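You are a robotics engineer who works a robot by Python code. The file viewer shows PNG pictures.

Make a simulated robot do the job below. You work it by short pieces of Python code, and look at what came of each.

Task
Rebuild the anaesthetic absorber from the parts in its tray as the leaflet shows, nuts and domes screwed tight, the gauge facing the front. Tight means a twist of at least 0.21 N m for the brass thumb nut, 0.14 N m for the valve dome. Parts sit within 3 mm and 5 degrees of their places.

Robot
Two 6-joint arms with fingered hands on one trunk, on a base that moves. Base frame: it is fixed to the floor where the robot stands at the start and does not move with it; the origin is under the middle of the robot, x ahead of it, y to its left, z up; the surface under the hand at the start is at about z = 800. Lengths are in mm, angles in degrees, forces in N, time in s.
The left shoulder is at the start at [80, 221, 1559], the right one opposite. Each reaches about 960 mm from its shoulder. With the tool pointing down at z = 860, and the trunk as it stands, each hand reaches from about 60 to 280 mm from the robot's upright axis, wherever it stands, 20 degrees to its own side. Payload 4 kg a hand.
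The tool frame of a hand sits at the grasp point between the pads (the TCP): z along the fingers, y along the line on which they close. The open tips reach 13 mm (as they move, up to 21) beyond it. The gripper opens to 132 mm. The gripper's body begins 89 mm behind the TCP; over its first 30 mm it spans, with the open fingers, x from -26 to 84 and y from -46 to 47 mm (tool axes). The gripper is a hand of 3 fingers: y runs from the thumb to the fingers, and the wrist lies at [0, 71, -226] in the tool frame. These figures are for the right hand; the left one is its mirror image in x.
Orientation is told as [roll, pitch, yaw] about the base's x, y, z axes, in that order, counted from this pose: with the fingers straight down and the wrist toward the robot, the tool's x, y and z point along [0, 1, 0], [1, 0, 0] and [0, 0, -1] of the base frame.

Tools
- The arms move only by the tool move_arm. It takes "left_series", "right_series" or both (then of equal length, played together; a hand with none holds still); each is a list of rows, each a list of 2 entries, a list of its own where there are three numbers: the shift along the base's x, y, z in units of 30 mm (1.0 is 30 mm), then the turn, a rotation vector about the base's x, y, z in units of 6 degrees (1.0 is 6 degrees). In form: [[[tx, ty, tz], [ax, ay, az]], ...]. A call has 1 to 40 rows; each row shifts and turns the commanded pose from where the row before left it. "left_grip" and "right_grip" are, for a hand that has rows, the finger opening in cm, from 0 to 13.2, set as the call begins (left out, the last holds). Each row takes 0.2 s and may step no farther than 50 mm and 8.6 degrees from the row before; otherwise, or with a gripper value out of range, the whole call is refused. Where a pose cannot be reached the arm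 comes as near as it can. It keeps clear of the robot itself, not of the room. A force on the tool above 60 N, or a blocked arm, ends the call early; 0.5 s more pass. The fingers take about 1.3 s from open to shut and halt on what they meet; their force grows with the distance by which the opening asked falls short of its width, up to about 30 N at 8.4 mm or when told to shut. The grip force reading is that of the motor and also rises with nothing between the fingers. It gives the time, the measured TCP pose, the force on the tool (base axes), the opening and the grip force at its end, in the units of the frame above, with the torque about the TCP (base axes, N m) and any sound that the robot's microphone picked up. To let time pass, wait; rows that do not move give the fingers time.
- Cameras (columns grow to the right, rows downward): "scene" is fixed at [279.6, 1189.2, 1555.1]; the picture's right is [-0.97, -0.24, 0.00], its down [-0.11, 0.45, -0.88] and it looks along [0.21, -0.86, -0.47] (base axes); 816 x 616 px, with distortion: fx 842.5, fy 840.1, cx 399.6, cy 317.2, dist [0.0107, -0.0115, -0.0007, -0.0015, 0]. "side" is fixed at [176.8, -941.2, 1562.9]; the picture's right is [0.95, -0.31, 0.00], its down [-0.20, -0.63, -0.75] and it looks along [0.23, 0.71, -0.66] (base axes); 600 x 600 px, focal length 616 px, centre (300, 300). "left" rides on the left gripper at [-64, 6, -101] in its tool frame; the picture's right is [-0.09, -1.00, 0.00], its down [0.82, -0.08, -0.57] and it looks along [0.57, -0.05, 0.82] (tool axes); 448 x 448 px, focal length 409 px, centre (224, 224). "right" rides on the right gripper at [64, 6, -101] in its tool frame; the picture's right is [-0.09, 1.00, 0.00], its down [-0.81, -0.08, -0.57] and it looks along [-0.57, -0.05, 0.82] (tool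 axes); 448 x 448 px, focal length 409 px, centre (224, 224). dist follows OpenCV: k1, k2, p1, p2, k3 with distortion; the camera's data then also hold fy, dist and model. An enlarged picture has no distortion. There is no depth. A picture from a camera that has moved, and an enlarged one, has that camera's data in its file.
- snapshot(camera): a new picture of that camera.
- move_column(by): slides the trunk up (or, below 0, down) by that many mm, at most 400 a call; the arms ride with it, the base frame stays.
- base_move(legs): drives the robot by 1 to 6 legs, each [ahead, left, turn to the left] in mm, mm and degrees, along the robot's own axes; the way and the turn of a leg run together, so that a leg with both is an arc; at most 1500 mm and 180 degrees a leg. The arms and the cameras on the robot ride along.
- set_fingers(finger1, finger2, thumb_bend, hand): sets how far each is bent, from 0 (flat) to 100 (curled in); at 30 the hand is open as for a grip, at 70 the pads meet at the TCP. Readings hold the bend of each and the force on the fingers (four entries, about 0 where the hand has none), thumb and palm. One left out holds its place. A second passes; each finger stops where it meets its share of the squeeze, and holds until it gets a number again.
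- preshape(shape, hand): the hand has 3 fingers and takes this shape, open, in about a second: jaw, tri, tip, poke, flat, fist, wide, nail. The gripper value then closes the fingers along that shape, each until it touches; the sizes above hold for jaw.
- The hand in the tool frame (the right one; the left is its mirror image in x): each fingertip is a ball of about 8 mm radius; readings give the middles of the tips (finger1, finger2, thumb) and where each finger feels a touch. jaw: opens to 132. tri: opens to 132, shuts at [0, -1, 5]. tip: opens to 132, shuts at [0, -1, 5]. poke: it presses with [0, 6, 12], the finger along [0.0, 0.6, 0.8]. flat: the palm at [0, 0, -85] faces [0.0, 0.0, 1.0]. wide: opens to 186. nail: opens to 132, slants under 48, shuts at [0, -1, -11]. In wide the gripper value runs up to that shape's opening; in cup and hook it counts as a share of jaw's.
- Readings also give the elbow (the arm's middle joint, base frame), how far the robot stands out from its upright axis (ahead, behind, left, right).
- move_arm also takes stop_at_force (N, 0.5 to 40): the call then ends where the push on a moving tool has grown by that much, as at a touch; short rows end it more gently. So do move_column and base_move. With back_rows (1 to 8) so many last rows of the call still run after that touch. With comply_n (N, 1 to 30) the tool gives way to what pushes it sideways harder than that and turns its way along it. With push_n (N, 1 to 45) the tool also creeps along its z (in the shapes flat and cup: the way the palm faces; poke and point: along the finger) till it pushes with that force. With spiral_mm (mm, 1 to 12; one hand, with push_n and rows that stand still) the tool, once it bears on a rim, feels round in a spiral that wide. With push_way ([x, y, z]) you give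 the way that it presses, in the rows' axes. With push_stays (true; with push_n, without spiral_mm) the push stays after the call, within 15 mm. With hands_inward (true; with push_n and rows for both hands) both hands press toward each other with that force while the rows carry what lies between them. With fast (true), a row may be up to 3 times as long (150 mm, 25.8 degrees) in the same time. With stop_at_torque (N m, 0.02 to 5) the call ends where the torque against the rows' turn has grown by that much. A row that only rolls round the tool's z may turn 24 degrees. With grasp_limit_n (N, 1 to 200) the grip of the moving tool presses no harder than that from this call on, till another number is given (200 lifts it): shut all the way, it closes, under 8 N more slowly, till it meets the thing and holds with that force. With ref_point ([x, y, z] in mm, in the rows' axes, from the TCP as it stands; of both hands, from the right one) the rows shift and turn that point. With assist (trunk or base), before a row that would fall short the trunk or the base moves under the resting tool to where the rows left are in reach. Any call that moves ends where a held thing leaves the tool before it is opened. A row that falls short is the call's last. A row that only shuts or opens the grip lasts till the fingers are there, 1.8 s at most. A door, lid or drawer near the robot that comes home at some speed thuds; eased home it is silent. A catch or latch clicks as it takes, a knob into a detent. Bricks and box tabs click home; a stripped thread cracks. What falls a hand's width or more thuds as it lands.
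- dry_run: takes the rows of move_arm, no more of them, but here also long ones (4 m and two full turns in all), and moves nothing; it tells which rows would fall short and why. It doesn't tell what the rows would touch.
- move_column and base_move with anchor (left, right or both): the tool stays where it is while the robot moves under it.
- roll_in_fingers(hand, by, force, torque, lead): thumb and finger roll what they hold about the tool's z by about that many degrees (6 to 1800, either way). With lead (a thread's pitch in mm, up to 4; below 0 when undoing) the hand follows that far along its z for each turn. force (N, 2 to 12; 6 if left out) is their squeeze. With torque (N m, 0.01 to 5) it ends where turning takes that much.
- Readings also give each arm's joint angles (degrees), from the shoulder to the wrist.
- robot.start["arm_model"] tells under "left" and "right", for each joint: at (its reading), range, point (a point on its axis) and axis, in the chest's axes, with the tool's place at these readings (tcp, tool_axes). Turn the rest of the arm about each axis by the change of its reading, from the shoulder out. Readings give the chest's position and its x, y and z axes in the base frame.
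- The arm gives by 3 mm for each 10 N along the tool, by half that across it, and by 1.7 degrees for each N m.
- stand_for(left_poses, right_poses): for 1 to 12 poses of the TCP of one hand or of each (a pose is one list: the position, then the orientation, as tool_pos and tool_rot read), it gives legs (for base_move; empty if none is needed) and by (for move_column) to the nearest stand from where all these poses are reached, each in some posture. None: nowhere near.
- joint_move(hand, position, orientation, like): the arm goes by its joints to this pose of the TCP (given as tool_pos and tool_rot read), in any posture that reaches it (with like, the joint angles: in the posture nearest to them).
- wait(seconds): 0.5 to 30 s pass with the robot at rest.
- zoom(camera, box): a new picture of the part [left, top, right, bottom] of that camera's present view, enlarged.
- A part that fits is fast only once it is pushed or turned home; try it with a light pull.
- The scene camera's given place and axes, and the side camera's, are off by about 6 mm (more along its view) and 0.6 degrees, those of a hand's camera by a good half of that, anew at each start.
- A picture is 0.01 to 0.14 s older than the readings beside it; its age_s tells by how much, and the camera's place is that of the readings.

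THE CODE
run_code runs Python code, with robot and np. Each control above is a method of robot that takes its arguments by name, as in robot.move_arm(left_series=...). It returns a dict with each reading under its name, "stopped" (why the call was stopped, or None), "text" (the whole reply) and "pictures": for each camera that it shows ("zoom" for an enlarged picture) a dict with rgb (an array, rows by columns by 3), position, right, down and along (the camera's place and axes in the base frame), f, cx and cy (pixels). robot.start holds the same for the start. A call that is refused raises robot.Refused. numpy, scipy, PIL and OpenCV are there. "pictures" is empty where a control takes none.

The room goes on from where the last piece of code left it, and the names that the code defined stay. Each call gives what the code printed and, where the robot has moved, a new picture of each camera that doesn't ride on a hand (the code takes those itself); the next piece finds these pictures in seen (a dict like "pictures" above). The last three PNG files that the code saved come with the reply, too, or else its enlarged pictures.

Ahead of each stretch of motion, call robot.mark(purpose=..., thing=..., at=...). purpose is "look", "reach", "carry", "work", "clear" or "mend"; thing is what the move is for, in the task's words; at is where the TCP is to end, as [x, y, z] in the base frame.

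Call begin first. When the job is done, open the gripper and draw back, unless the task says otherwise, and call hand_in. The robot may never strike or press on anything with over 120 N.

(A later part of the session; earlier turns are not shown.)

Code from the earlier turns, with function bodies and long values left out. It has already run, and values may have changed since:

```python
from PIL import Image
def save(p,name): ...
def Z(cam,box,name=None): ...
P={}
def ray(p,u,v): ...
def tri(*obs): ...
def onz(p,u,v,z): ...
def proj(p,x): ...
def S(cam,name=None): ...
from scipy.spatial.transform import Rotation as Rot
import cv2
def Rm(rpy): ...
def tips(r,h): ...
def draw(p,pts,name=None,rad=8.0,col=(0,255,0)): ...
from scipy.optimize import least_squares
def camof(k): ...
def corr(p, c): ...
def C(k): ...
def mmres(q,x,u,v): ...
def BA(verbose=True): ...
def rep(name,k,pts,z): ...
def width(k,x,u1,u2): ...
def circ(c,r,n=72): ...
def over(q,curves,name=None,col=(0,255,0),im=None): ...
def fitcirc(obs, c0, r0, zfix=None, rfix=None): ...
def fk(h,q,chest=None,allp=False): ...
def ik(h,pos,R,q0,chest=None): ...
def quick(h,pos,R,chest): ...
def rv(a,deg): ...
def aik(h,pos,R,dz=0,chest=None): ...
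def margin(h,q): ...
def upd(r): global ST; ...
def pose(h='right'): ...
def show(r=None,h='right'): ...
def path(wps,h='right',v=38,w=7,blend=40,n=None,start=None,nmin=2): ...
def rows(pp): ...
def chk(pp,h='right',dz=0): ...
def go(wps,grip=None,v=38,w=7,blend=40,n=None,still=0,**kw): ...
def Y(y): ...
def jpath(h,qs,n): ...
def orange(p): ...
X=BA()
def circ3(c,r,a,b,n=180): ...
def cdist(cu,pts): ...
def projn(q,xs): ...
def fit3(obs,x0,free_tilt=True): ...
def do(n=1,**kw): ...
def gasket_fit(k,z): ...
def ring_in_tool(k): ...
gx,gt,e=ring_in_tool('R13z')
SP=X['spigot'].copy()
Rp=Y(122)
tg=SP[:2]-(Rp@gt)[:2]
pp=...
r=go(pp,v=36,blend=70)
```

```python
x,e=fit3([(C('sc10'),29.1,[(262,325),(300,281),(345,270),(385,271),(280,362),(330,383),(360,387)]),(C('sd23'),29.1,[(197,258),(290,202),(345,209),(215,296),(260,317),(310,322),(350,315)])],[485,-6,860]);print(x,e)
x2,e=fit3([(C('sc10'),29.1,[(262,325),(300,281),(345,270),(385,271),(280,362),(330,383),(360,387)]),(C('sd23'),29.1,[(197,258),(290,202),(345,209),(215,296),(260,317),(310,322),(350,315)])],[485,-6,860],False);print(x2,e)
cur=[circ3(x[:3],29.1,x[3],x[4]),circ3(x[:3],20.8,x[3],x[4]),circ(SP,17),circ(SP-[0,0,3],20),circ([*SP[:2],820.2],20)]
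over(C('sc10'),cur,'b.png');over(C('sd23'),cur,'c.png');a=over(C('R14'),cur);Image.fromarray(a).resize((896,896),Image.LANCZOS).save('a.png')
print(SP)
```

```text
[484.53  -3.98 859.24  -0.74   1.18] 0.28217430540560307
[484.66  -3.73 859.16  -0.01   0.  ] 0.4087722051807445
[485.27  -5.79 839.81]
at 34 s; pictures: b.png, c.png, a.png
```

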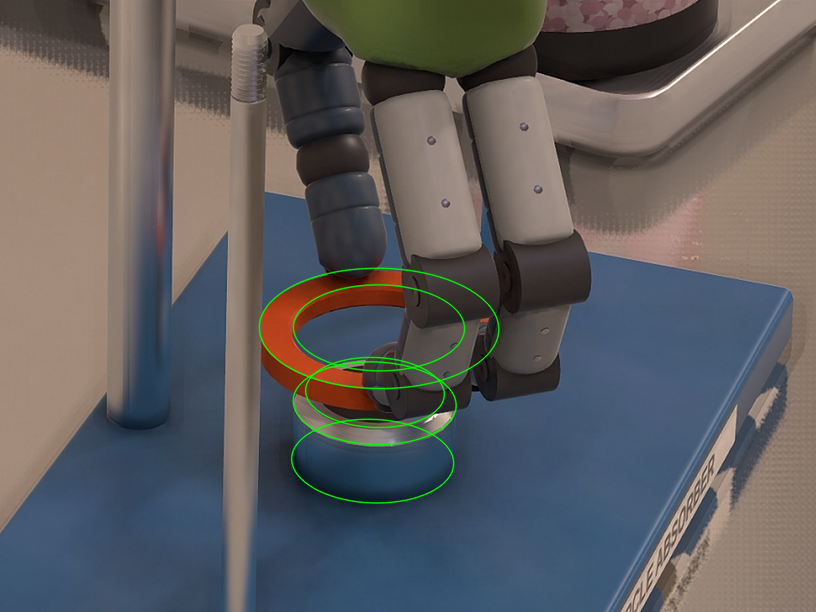

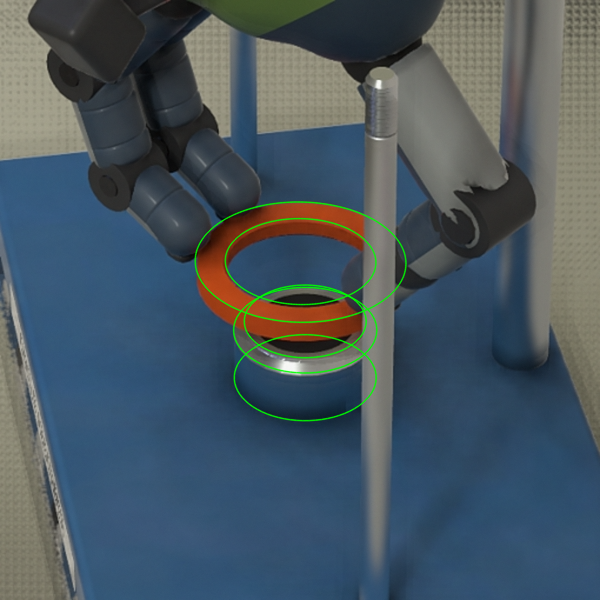

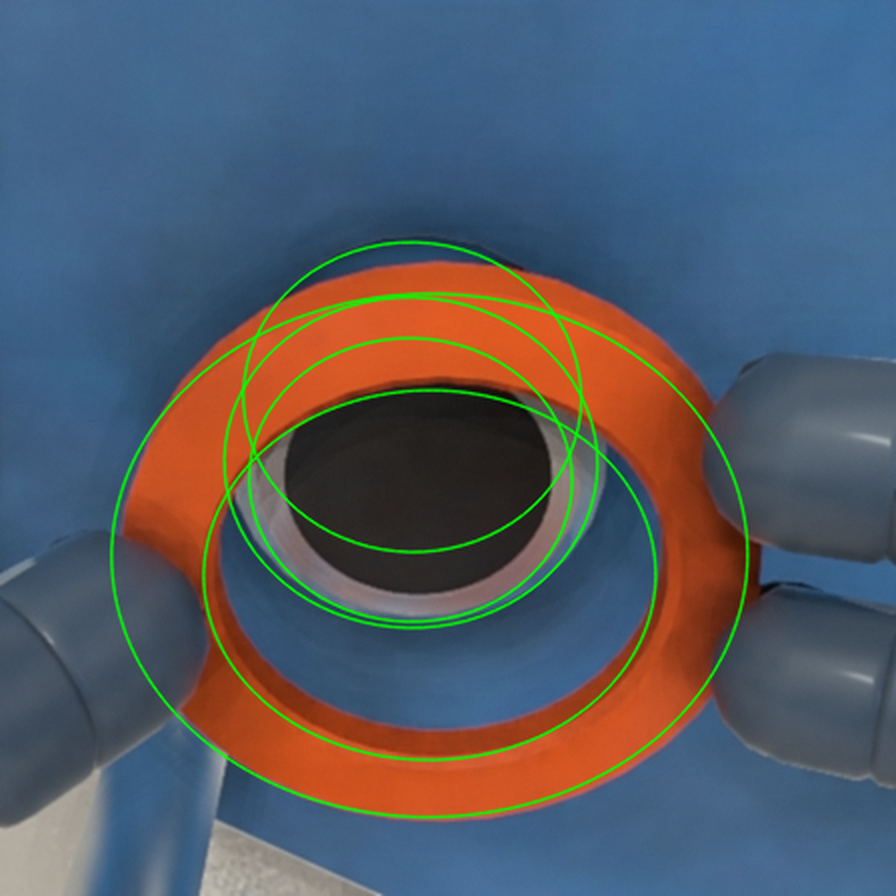

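```python
def rel(steps,**kw):
    if 'grip' in kw: kw['right_grip']=kw.pop('grip')/10
    rw=[[[float(a)/30 for a in s[:3]],[float(a)/6 for a in (s[3:] if len(s)>3 else (0,0,0))]] for s in steps]
    r=upd(robot.move_arm(right_series=rw,**kw));show(r);return r
robot.mark(purpose='carry',thing='gasket',at=[481.3,-7.9,821.5])
r=rel([(0.4,-1.1,-3),(0.3,-0.9,-4)]+[(0,0,-4)]*5+[(0,0,-2.5)]*4,stop_at_force=3)
P['R15']=Z('right',[80,20,380,320],'a.png');P['sc11']=Z('scene',[400,300,510,390],'b.png');P['sd24']=Z('side',[255,205,340,290],'c.png')
```

```text
t 37.3 stop: stopped in row 11 (right hand): the force on the tool changed by as much as was asked; the commanded pose now lies on the row's line, as far along as the tool got | pos [483.1, -7.0, 820.2] rot [0.1, -0.1, 121.8] F [-0.9, -0.1, 0.2] T [-0.01, 0.02, 0.0] w 43.3 gf 16.2 ff [6.4, 8.4, 0.0, 0.1, 14.2, 0.0] tips [[11.0, 28.5, -10.1], [-11.7, 31.0, -10.6], [0.5, -29.5, -13.1]] q [-36.8, 18.3, 0.0, 49.1, -41.1, -75.9, -71.5] chest [2.7, 0.7, 1558.0]
    ["right joints allow a turn about the tool's z of: [50.0, -80.0]", "stopped in row 11 (right hand): the force on the tool changed by as much as was asked; the commanded pose now lies on the row's line, as far along as the tool got"]
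at 37 s; pictures: scene, side, a.png, b.png, c.png
```

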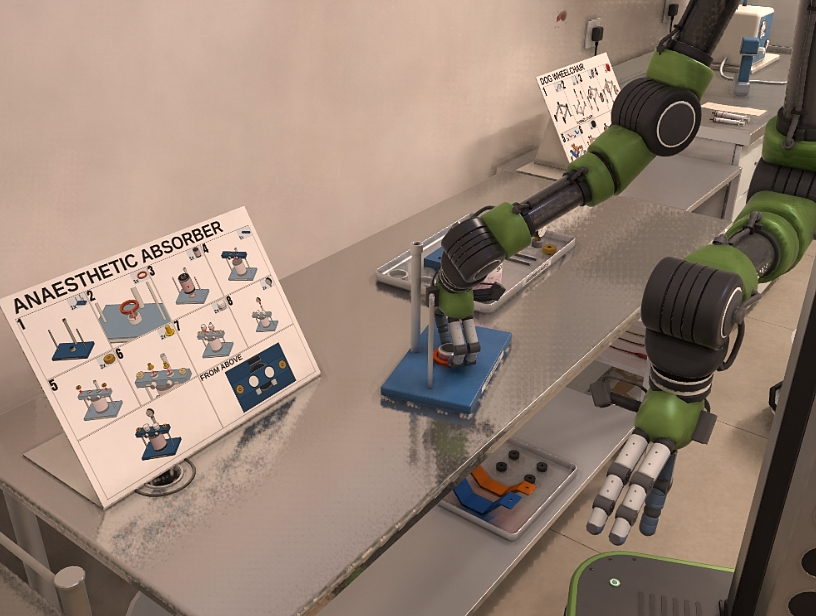

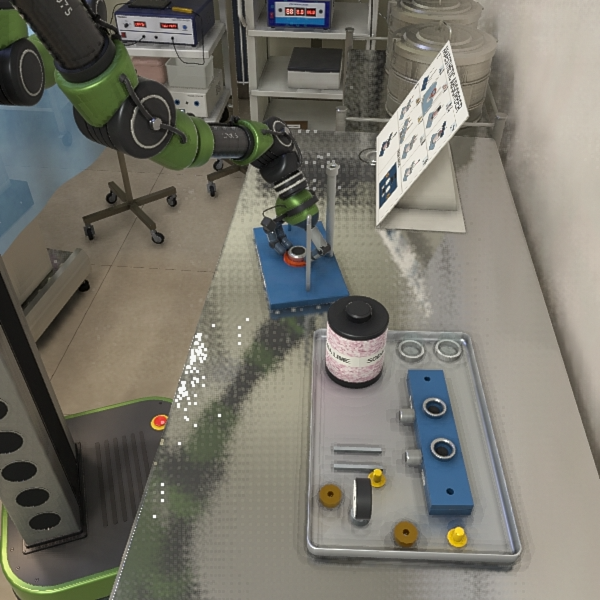

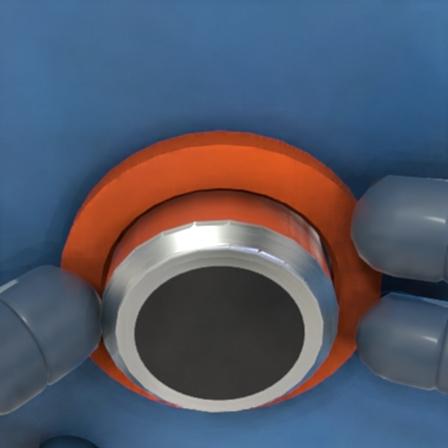

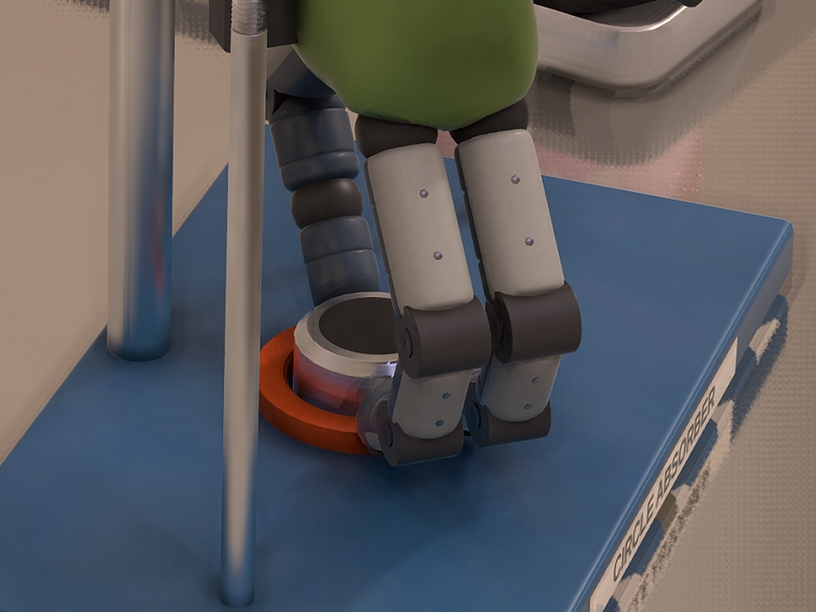

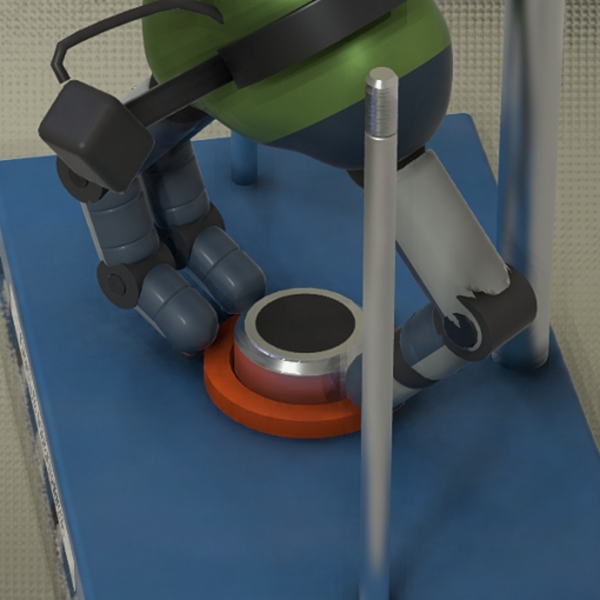

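```python
CN=np.array([486.9,-297.8])
robot.mark(purpose='clear',thing='gasket',at=[483,-7,860])
rel([(0,0,1.5),(0,0,2),(0,0,3),(0,0,8),(0,0,14)],grip=53)
robot.mark(purpose='reach',thing='canister',at=[*CN,975])
pp=[([480,-8,1030],Y(126)),([484,-250,1030],Y(130)),([*CN,1010],Y(130)),([*CN,965],Y(130))]
chk(path(pp,v=42,blend=50))
go(pp,v=42,blend=50)
r=upd(robot.preshape(shape='jaw',hand='right'));show(r)
P['R16']=Z('right',[0,0,448,448]);P['sc12']=Z('scene',[400,310,510,390],'b.png');P['sc13']=Z('scene',[440,218,530,308])
cur=[circ([*CN,934.9],17),circ([*CN,923],48),circ([*CN,923],20)]
over(C('sc13'),cur,'c.png');Image.fromarray(over(C('R16'),cur)).resize((896,896),Image.LANCZOS).save('a.png')
```

```text
t 38.8 stop: None | pos [481.8, -7.4, 851.7] rot [0.1, -0.1, 121.8] F [0.5, -0.5, -0.3] T [-0.01, -0.02, 0.0] w 52.8 gf 0.1 ff [0.0, 0.0, 0.1, 0.0, 0.1, 0.0] tips [[11.9, 34.2, -7.8], [-12.6, 34.8, -6.6], [0.2, -34.5, -9.5]] q [-36.8, 15.4, 0.0, 58.5, -40.2, -80.8, -75.8] chest [2.2, 0.5, 1558.0]
    ["right joints allow a turn about the tool's z of: [270.0, -80.0]"]
n 14 margins [34, 32, 28, 23, 18, 14, 15, 18, 21, 25, 29, 33, 38, 40, 41] max joint step 9.0 end q [   3.88   -2.91    0.    100.51  -29.46  -70.23 -130.62]
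t 42.0 stop: None | pos [486.7, -297.2, 963.5] rot [0.2, 0.0, 130.0] F [0.3, -0.7, -0.5] T [0.02, 0.0, -0.01] w 52.8 gf 0.1 ff [0.0, 0.0, 0.1, 0.0, 0.0, 0.0] tips [[11.9, 34.2, -7.8], [-12.6, 34.8, -6.6], [0.2, -34.5, -9.5]] q [3.5, -3.1, 0.0, 100.6, -29.8, -70.2, -130.3] chest [1.6, 0.3, 1559.3]
    ["right joints allow a turn about the tool's z of: [70.0, -30.0]"]
t 42.9 stop: None | pos [486.6, -297.1, 963.5] rot [0.2, 0.1, 130.0] F [-1.1, -0.8, -0.7] T [-0.01, -0.01, -0.04] w 130.2 gf 0.0 ff [0.0, 0.0, 0.1, 0.0, 0.1, 0.0] tips [[11.7, 74.3, 4.4], [-11.0, 73.8, 4.0], [-0.1, -75.6, 4.5]] q [3.5, -3.2, 0.0, 100.7, -29.9, -70.2, -130.2] chest [1.6, 0.2, 1559.3]
at 43 s; pictures: scene, side, b.png, c.png, a.png
```

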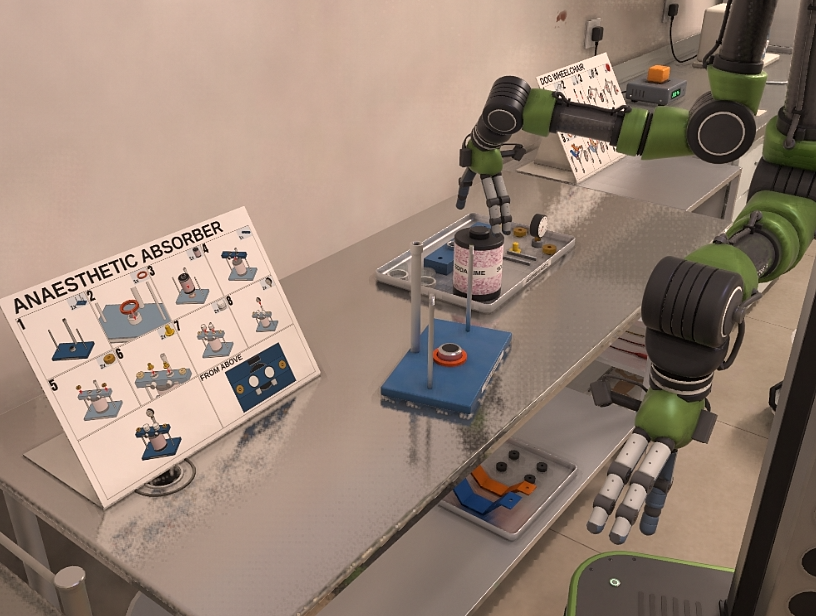

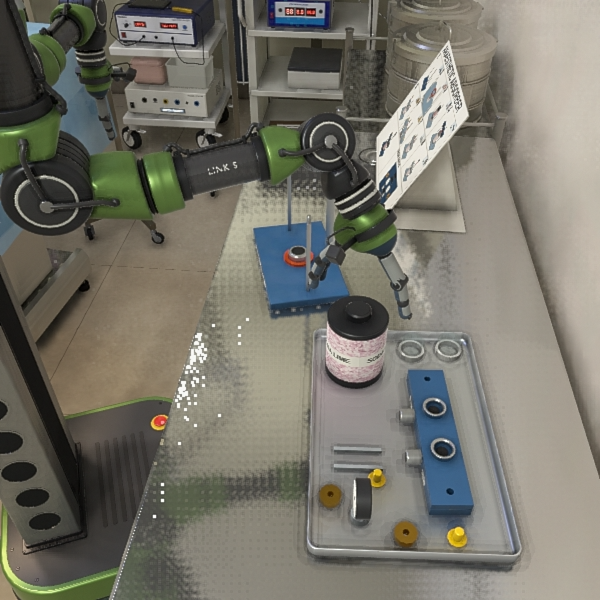

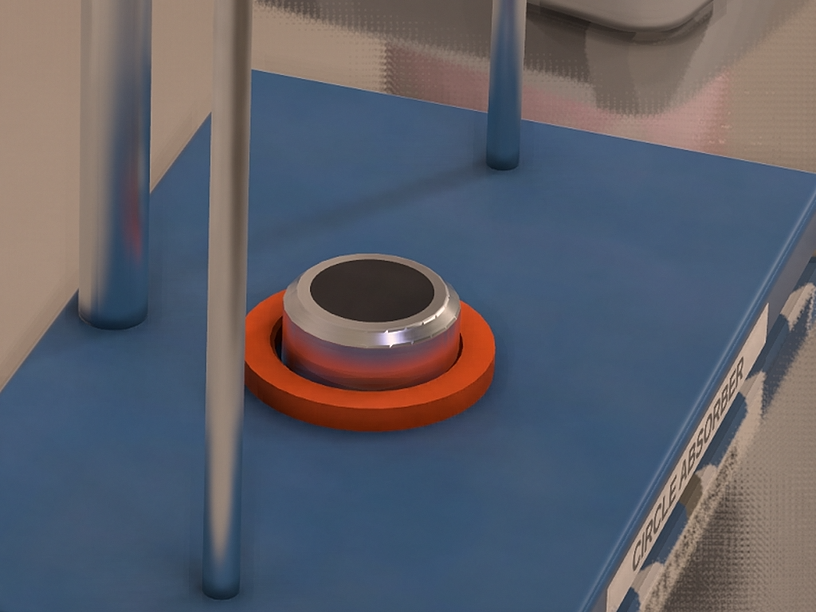

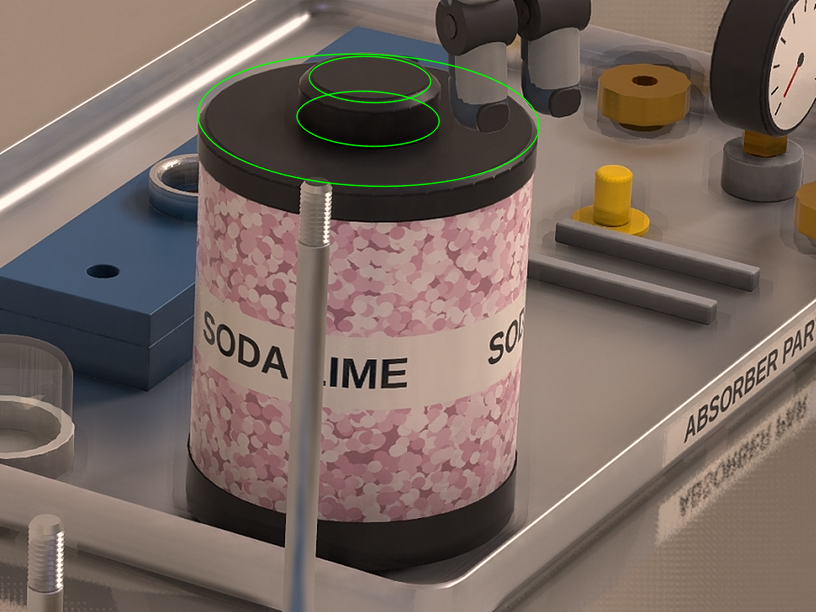

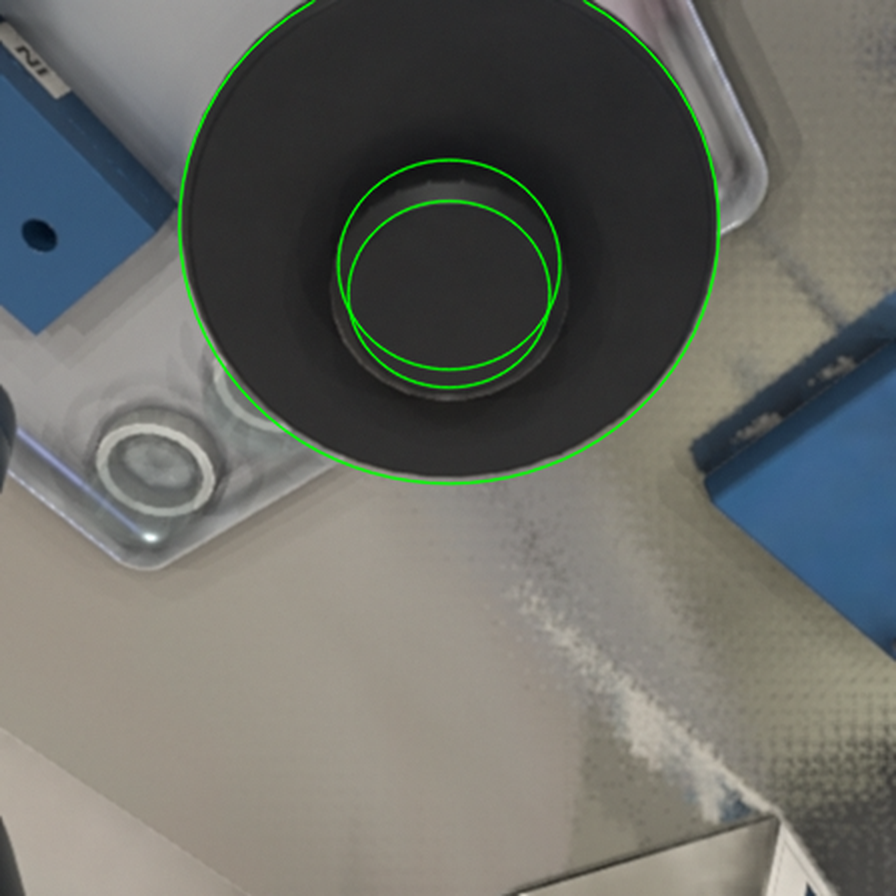

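```python
robot.mark(purpose='reach',thing='canister',at=[*CN,892])
go([([*CN,892],Y(130))],grip=118,v=24)
P['R17']=Z('right',[0,0,448,448])
Image.fromarray(over(C('R17'),cur)).resize((896,896),Image.LANCZOS).save('a.png')
```

```text
t 44.4 stop: None | pos [488.4, -299.3, 891.1] rot [0.2, 0.1, 130.0] F [0.0, -0.1, 0.2] T [-0.02, 0.0, 0.03] w 118.5 gf 0.1 ff [0.0, 0.0, 0.0, 0.0, 0.0, 0.1] tips [[11.2, 67.3, 4.8], [-11.8, 67.7, 4.9], [-0.7, -66.9, 4.1]] q [3.8, -2.1, 0.0, 87.4, -32.7, -59.7, -123.5] chest [1.6, 0.2, 1559.3]
    ["right joints allow a turn about the tool's z of: [100.0, -30.0]"]
at 44 s; pictures: scene, side, a.png
```

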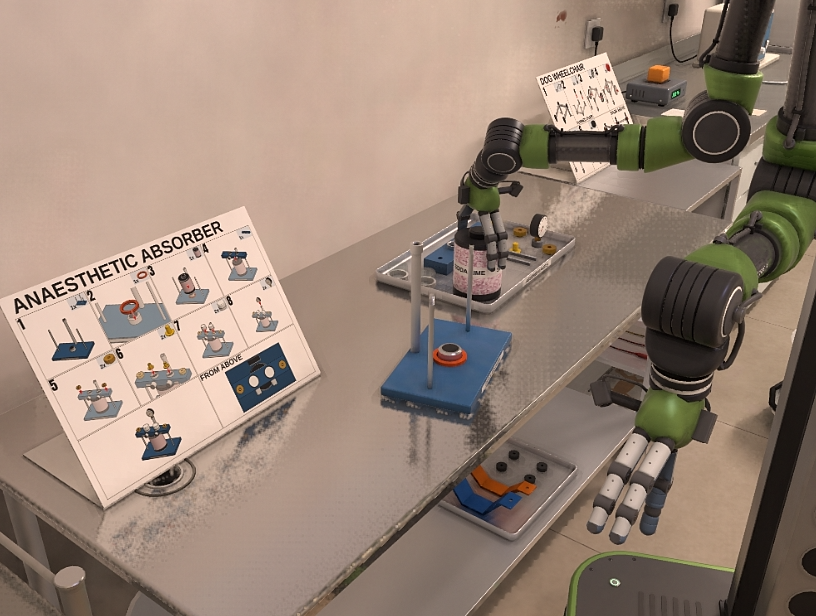

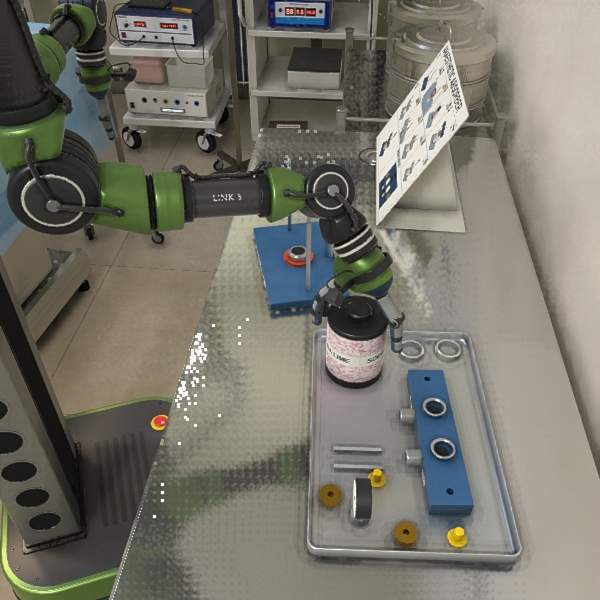

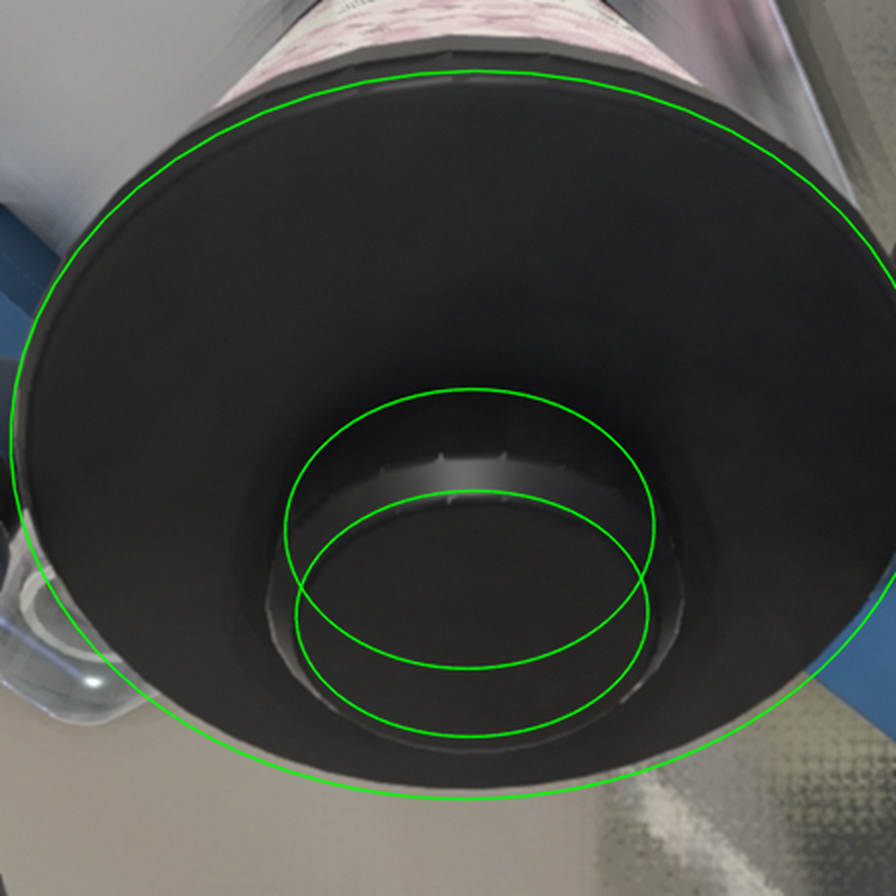

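```python
rel([(-1,1,0),(0,0,0),(0,0,0),(0,0,0),(0,0,0)],grip=0,grasp_limit_n=200)
G0=pose()
robot.mark(purpose='carry',thing='canister',at=[487,-298,930])
rel([(0,0,3),(0,0,8),(0,0,14),(0,0,14)])
P['sc14']=Z('scene',[430,195,540,305],'a.png');P['sd25']=Z('side',[305,265,425,395],'b.png')
```

```text
t 45.9 stop: None | pos [485.6, -298.5, 892.4] rot [0.2, 0.1, 130.0] F [-1.1, 0.8, 0.3] T [0.0, -0.02, 0.0] w 90.9 gf 10.3 ff [0.7, 1.0, 0.0, 0.0, 0.4, 0.0] tips [[11.2, 51.7, 5.4], [-12.2, 51.5, 4.8], [-0.5, -55.3, 4.6]] q [3.6, -2.3, 0.0, 87.7, -32.7, -59.8, -123.4] chest [1.6, 0.2, 1559.3]
    ["right joints allow a turn about the tool's z of: [100.0, -30.0]"]
t 47.1 stop: None | pos [487.1, -298.9, 931.3] rot [0.2, 0.1, 130.0] F [0.0, 0.9, -6.3] T [0.01, 0.01, 0.02] w 84.4 gf 29.7 ff [16.1, 16.3, 0.1, 0.0, 31.6, 0.0] tips [[12.1, 51.1, 5.2], [-12.1, 51.0, 5.0], [0.3, -52.6, 3.1]] q [3.6, -3.2, 0.0, 95.2, -31.0, -65.4, -127.2] chest [2.9, -1.5, 1558.7]
    ["right joints allow a turn about the tool's z of: [80.0, -30.0]"]
at 47 s; pictures: scene, side, a.png, b.png
```

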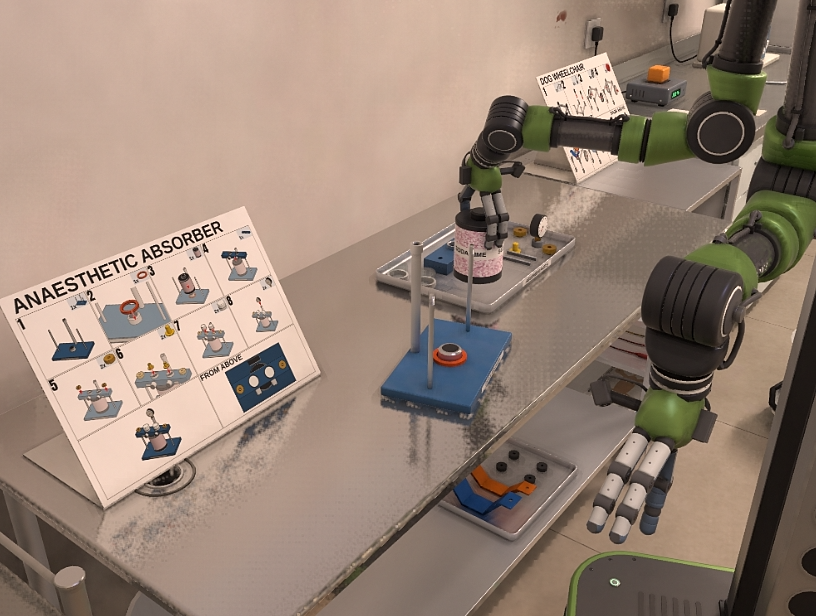

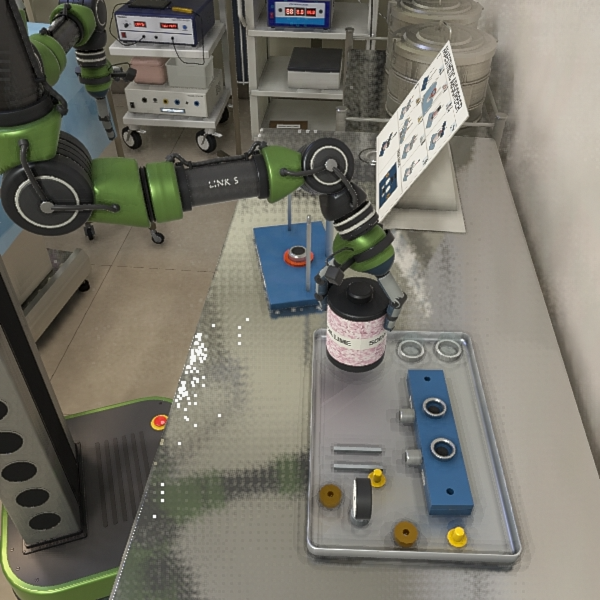

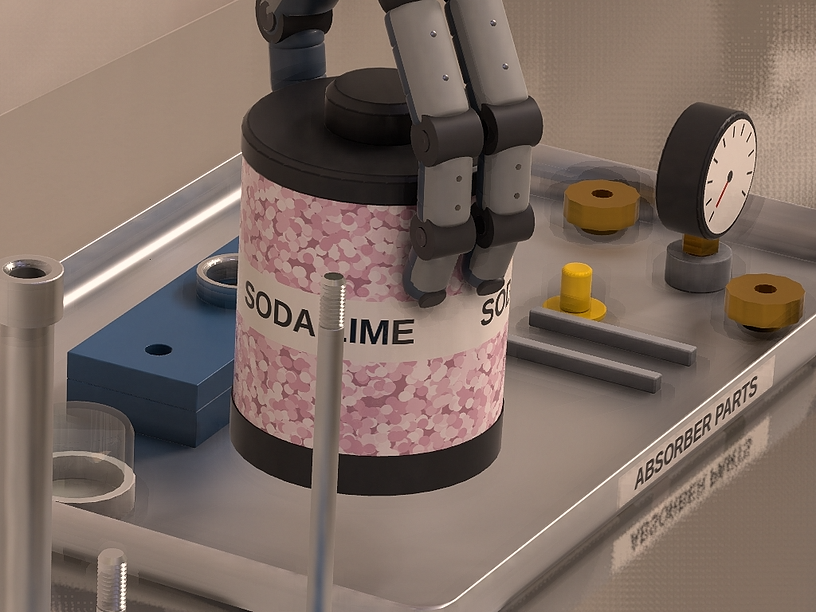

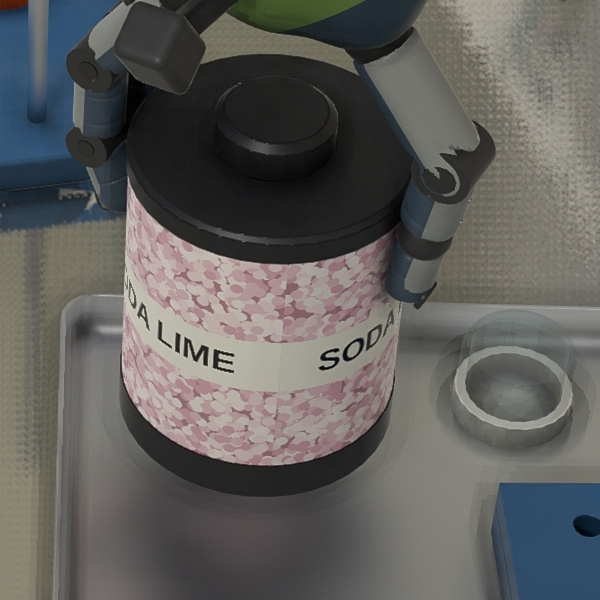

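```python
top=tri((C('sc14'),384,91),(C('sd25'),277,108));print(top)
xb,e=fit3([(C('sc14'),47.8,[(231,440),(270,477),(360,495),(420,491),(470,474),(500,445)]),(C('sd25'),47.8,[(120,392),(145,450),(200,485),(260,496),(330,480),(375,445),(393,405)])],[487,-298,843],False);print(xb,e)
p,R=pose();print(R.T@(top[0]-p),R.T@(xb[:3]-p))
P['sc15']=Z('scene',[375,310,525,422]);P['sd26']=Z('side',[245,210,355,320])
cur=[circ(SP,17),circ(SP-[0,0,3],20),circ(X['rodLbase'],4),circ(X['rodRbase'],4),circ(X['postbase'],8),circ(X['rodRtop'],3),circ([*SP[:2],826.2],29.1)]
over(C('sc15'),cur,'a.png');over(C('sd26'),cur,'b.png');
```

```text
(array([ 486.6 , -296.13,  973.02]), [0.6597978626834021, 0.6597978626836754])
[ 487.33 -297.49  842.88   -0.     -0.  ] 0.49408707615021147
[ -1.25   2.37 -41.73] [-1.39  1.09 88.41]
at 47 s; pictures: a.png, b.png
```

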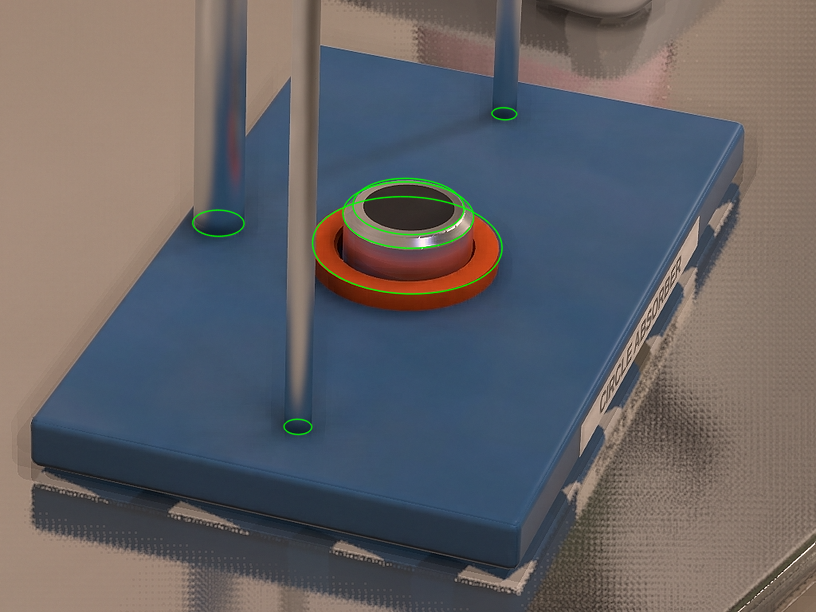

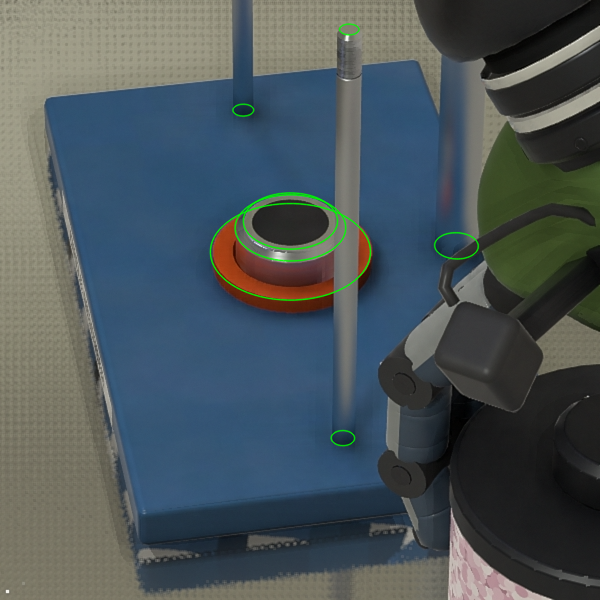

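```python
cb=np.array([-1.4,1.1,88.4]);Rp=Y(130);tg=SP[:2]-(Rp@cb)[:2]
pp=[([482,-290,1050],Rp),([468,-190,1112],Rp),([462,-8,1112],Rp),([468,-5,975],Rp),([*tg,940],Rp)]
ph=path(pp,v=36,blend=55);chk(ph)
fine=path(pp,v=3,blend=55)[0]
for nm,rad in (('rodRtop',4),('rodLtop',4),('post',10.5)):
    c=[max(np.linalg.norm((x+Rp@cb)[:2]-X[nm][:2])-48-rad,x[2]-88.4-X[nm][2]) for x in fine];print(nm,min(c),fine[int(np.argmin(c))])
robot.mark(purpose='carry',thing='canister',at=[*tg,940])
go(pp,v=36,blend=55)
P['sc16']=Z('scene',[390,240,520,380],'a.png');P['sd27']=Z('side',[240,160,360,290],'b.png')
```

```text
n 18 margins [44, 43, 41, 38, 33, 27, 22, 17, 13, 10, 8, 6, 5, 8, 12, 16, 21, 25, 26] max joint step 6.3 end q [-36.61  10.44   0.    80.41 -39.81 -88.55 -93.2 ]
rodRtop 28.63764990103789 [ 463.04  -27.41 1103.07]
rodLtop 47.830679468745544 [483.76  -7.36 942.36]
post 3.5162100290025933 [484.9   -7.54 940.  ]
t 51.2 stop: None | pos [484.4, -6.1, 939.5] rot [-0.1, -0.1, 130.0] F [0.0, -1.0, -6.7] T [-0.03, 0.01, 0.05] w 84.3 gf 30.6 ff [16.0, 16.9, 0.0, 0.0, 30.9, 0.1] tips [[12.9, 50.0, 4.8], [-12.1, 51.0, 5.0], [0.3, -51.4, 4.1]] q [-36.8, 10.2, 0.0, 81.1, -39.7, -88.7, -93.1] chest [1.7, 0.2, 1558.6]
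    ["right joints allow a turn about the tool's z of: [50.0, -70.0]"]
at 51 s; pictures: scene, side, a.png, b.png
```

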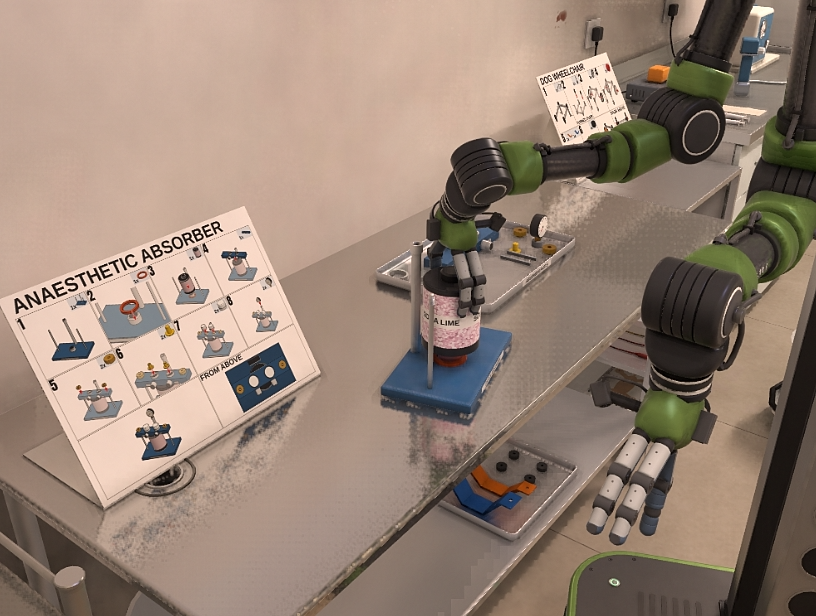

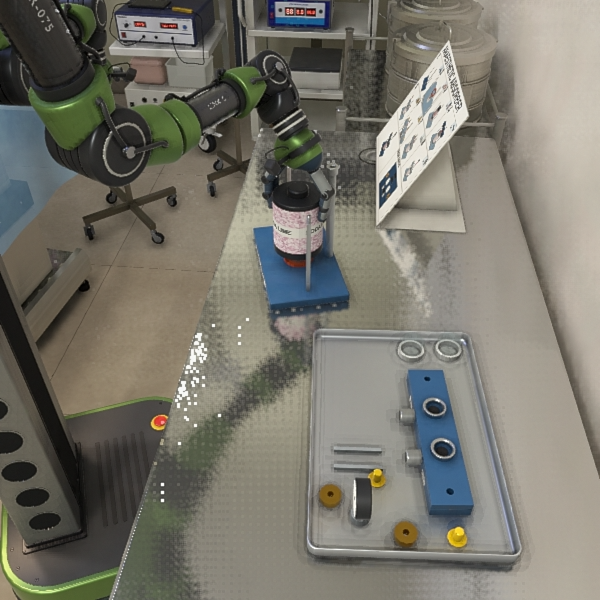

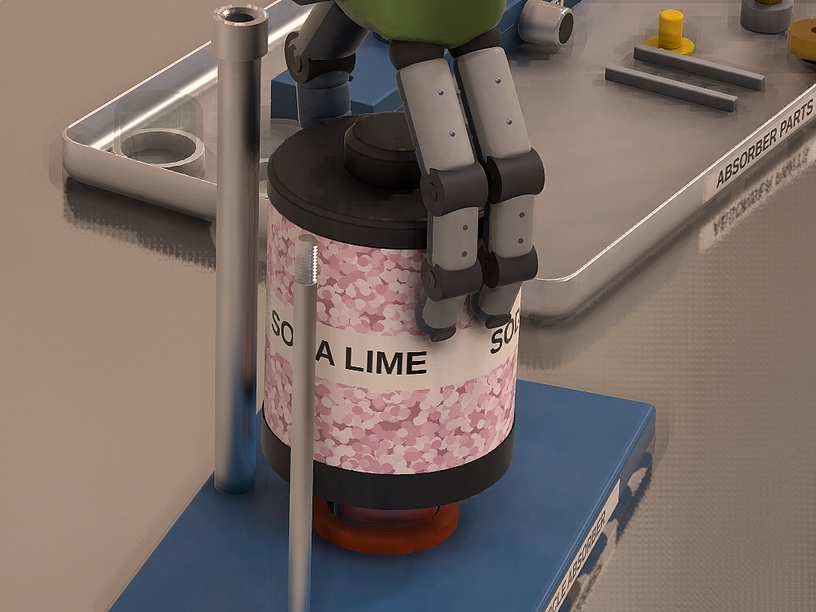

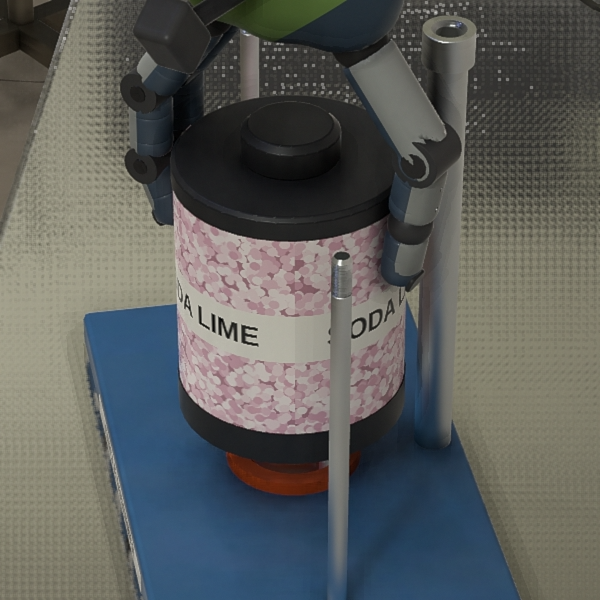

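```python
def edgefit(k,c,r,angs,n=25,half=5,pol=0):
    # refine a horizontal circle's image edge; returns edge points
    from scipy.ndimage import map_coordinates,gaussian_filter
    q=C(k);im=P[k]['rgb'].astype(float);pts=[]
    for a in np.radians(np.linspace(angs[0],angs[1],n)):
        x=np.array(c)+r*np.array([np.cos(a),np.sin(a),0]);x2=np.array(c)+r*np.array([np.cos(a+.01),np.sin(a+.01),0])
        u=proj(q,x);t=proj(q,x2)-u;t/=np.linalg.norm(t);nn=np.array([t[1],-t[0]])
        s=np.arange(-half,half+.01,.25);uu=u[None]+s[:,None]*nn-.5
        v=np.stack([map_coordinates(im[...,j],[uu[:,1],uu[:,0]],order=1) for j in range(3)],1)
        g=np.linalg.norm(gaussian_filter(np.gradient(v,axis=0),(2,0)),axis=1);pts.append(u+s[np.argmax(g)]*nn)
    return np.array(pts)
p,R=pose();c0=p+R@cb
cur=[circ(c0,47.8),circ(c0+[0,0,130],17),circ(c0+[0,0,118],47.8)]
a1=edgefit('sc16',c0,47.8,(75,165),half=6);a2=edgefit('sd27',c0,47.8,(-170,-90),half=6);a3=edgefit('sd27',c0,47.8,(-70,-35),n=10,half=6)
xb,e=fit3([(C('sc16'),47.8,a1),(C('sd27'),47.8,np.r_[a2,a3])],c0,False);print(c0,xb,e,SP)
print(tri((C('sc16'),400,134),(C('sd27'),290,125)))
cur=[circ(xb[:3],47.8),circ(xb[:3]+[0,0,130],17),circ(xb[:3]+[0,0,118],47.8)]
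over(C('sc16'),cur,'a.png');over(C('sd27'),cur,'b.png');
```

```text
[484.78  -4.14 851.1 ] [485.32  -5.46 851.16   0.    -0.  ] 0.2319841844865961 [485.27  -5.79 839.81]
(array([484.61,  -5.01, 982.16]), [0.15169265663684772, 0.15169265663669732])
at 51 s; pictures: a.png, b.png
```

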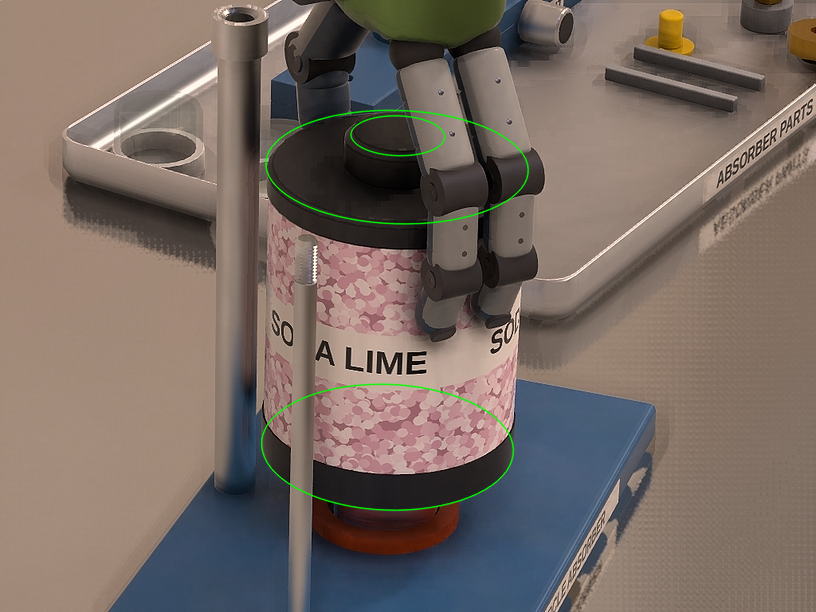

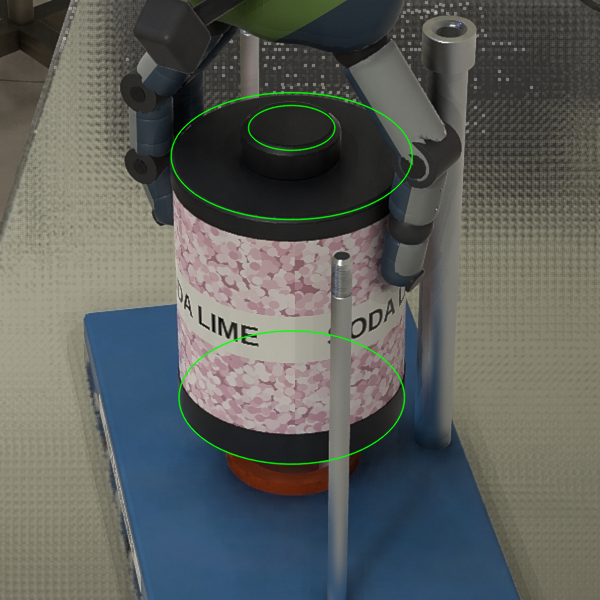

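```python
robot.mark(purpose='carry',thing='canister',at=[484.4,-6.4,914.5])
r=rel([(0,-.3,-3)]+[(0,0,-4)]*4+[(0,0,-2.5)]*5,stop_at_force=8)
P['sc17']=Z('scene',[390,250,520,390]);P['sd28']=Z('side',[240,170,360,300])
c0=np.array([*SP[:2],826.2]);cur=[circ(c0,47.8),circ(c0+[0,0,130.5],17),circ(c0+[0,0,118],47.8)]
over(C('sc17'),cur,'a.png');over(C('sd28'),cur,'b.png');
```

```text
t 53.9 stop: stopped in row 10 (right hand): the force on the tool changed by as much as was asked; the commanded pose now lies on the row's line, as far along as the tool got | pos [485.6, -7.2, 914.0] rot [-0.1, -0.2, 130.0] F [-0.6, 0.3, -6.5] T [0.03, 0.03, -0.02] w 84.3 gf 30.4 ff [16.0, 16.8, 0.0, 0.1, 31.1, 0.0] tips [[12.9, 50.0, 4.8], [-12.1, 51.0, 5.0], [0.3, -51.4, 4.1]] q [-36.7, 10.7, 0.0, 76.2, -39.8, -85.3, -90.4] chest [1.8, 0.3, 1558.5]
    ["right joints allow a turn about the tool's z of: [60.0, -70.0]", "stopped in row 10 (right hand): the force on the tool changed by as much as was asked; the commanded pose now lies on the row's line, as far along as the tool got"]
at 54 s; pictures: scene, side, a.png, b.png
```

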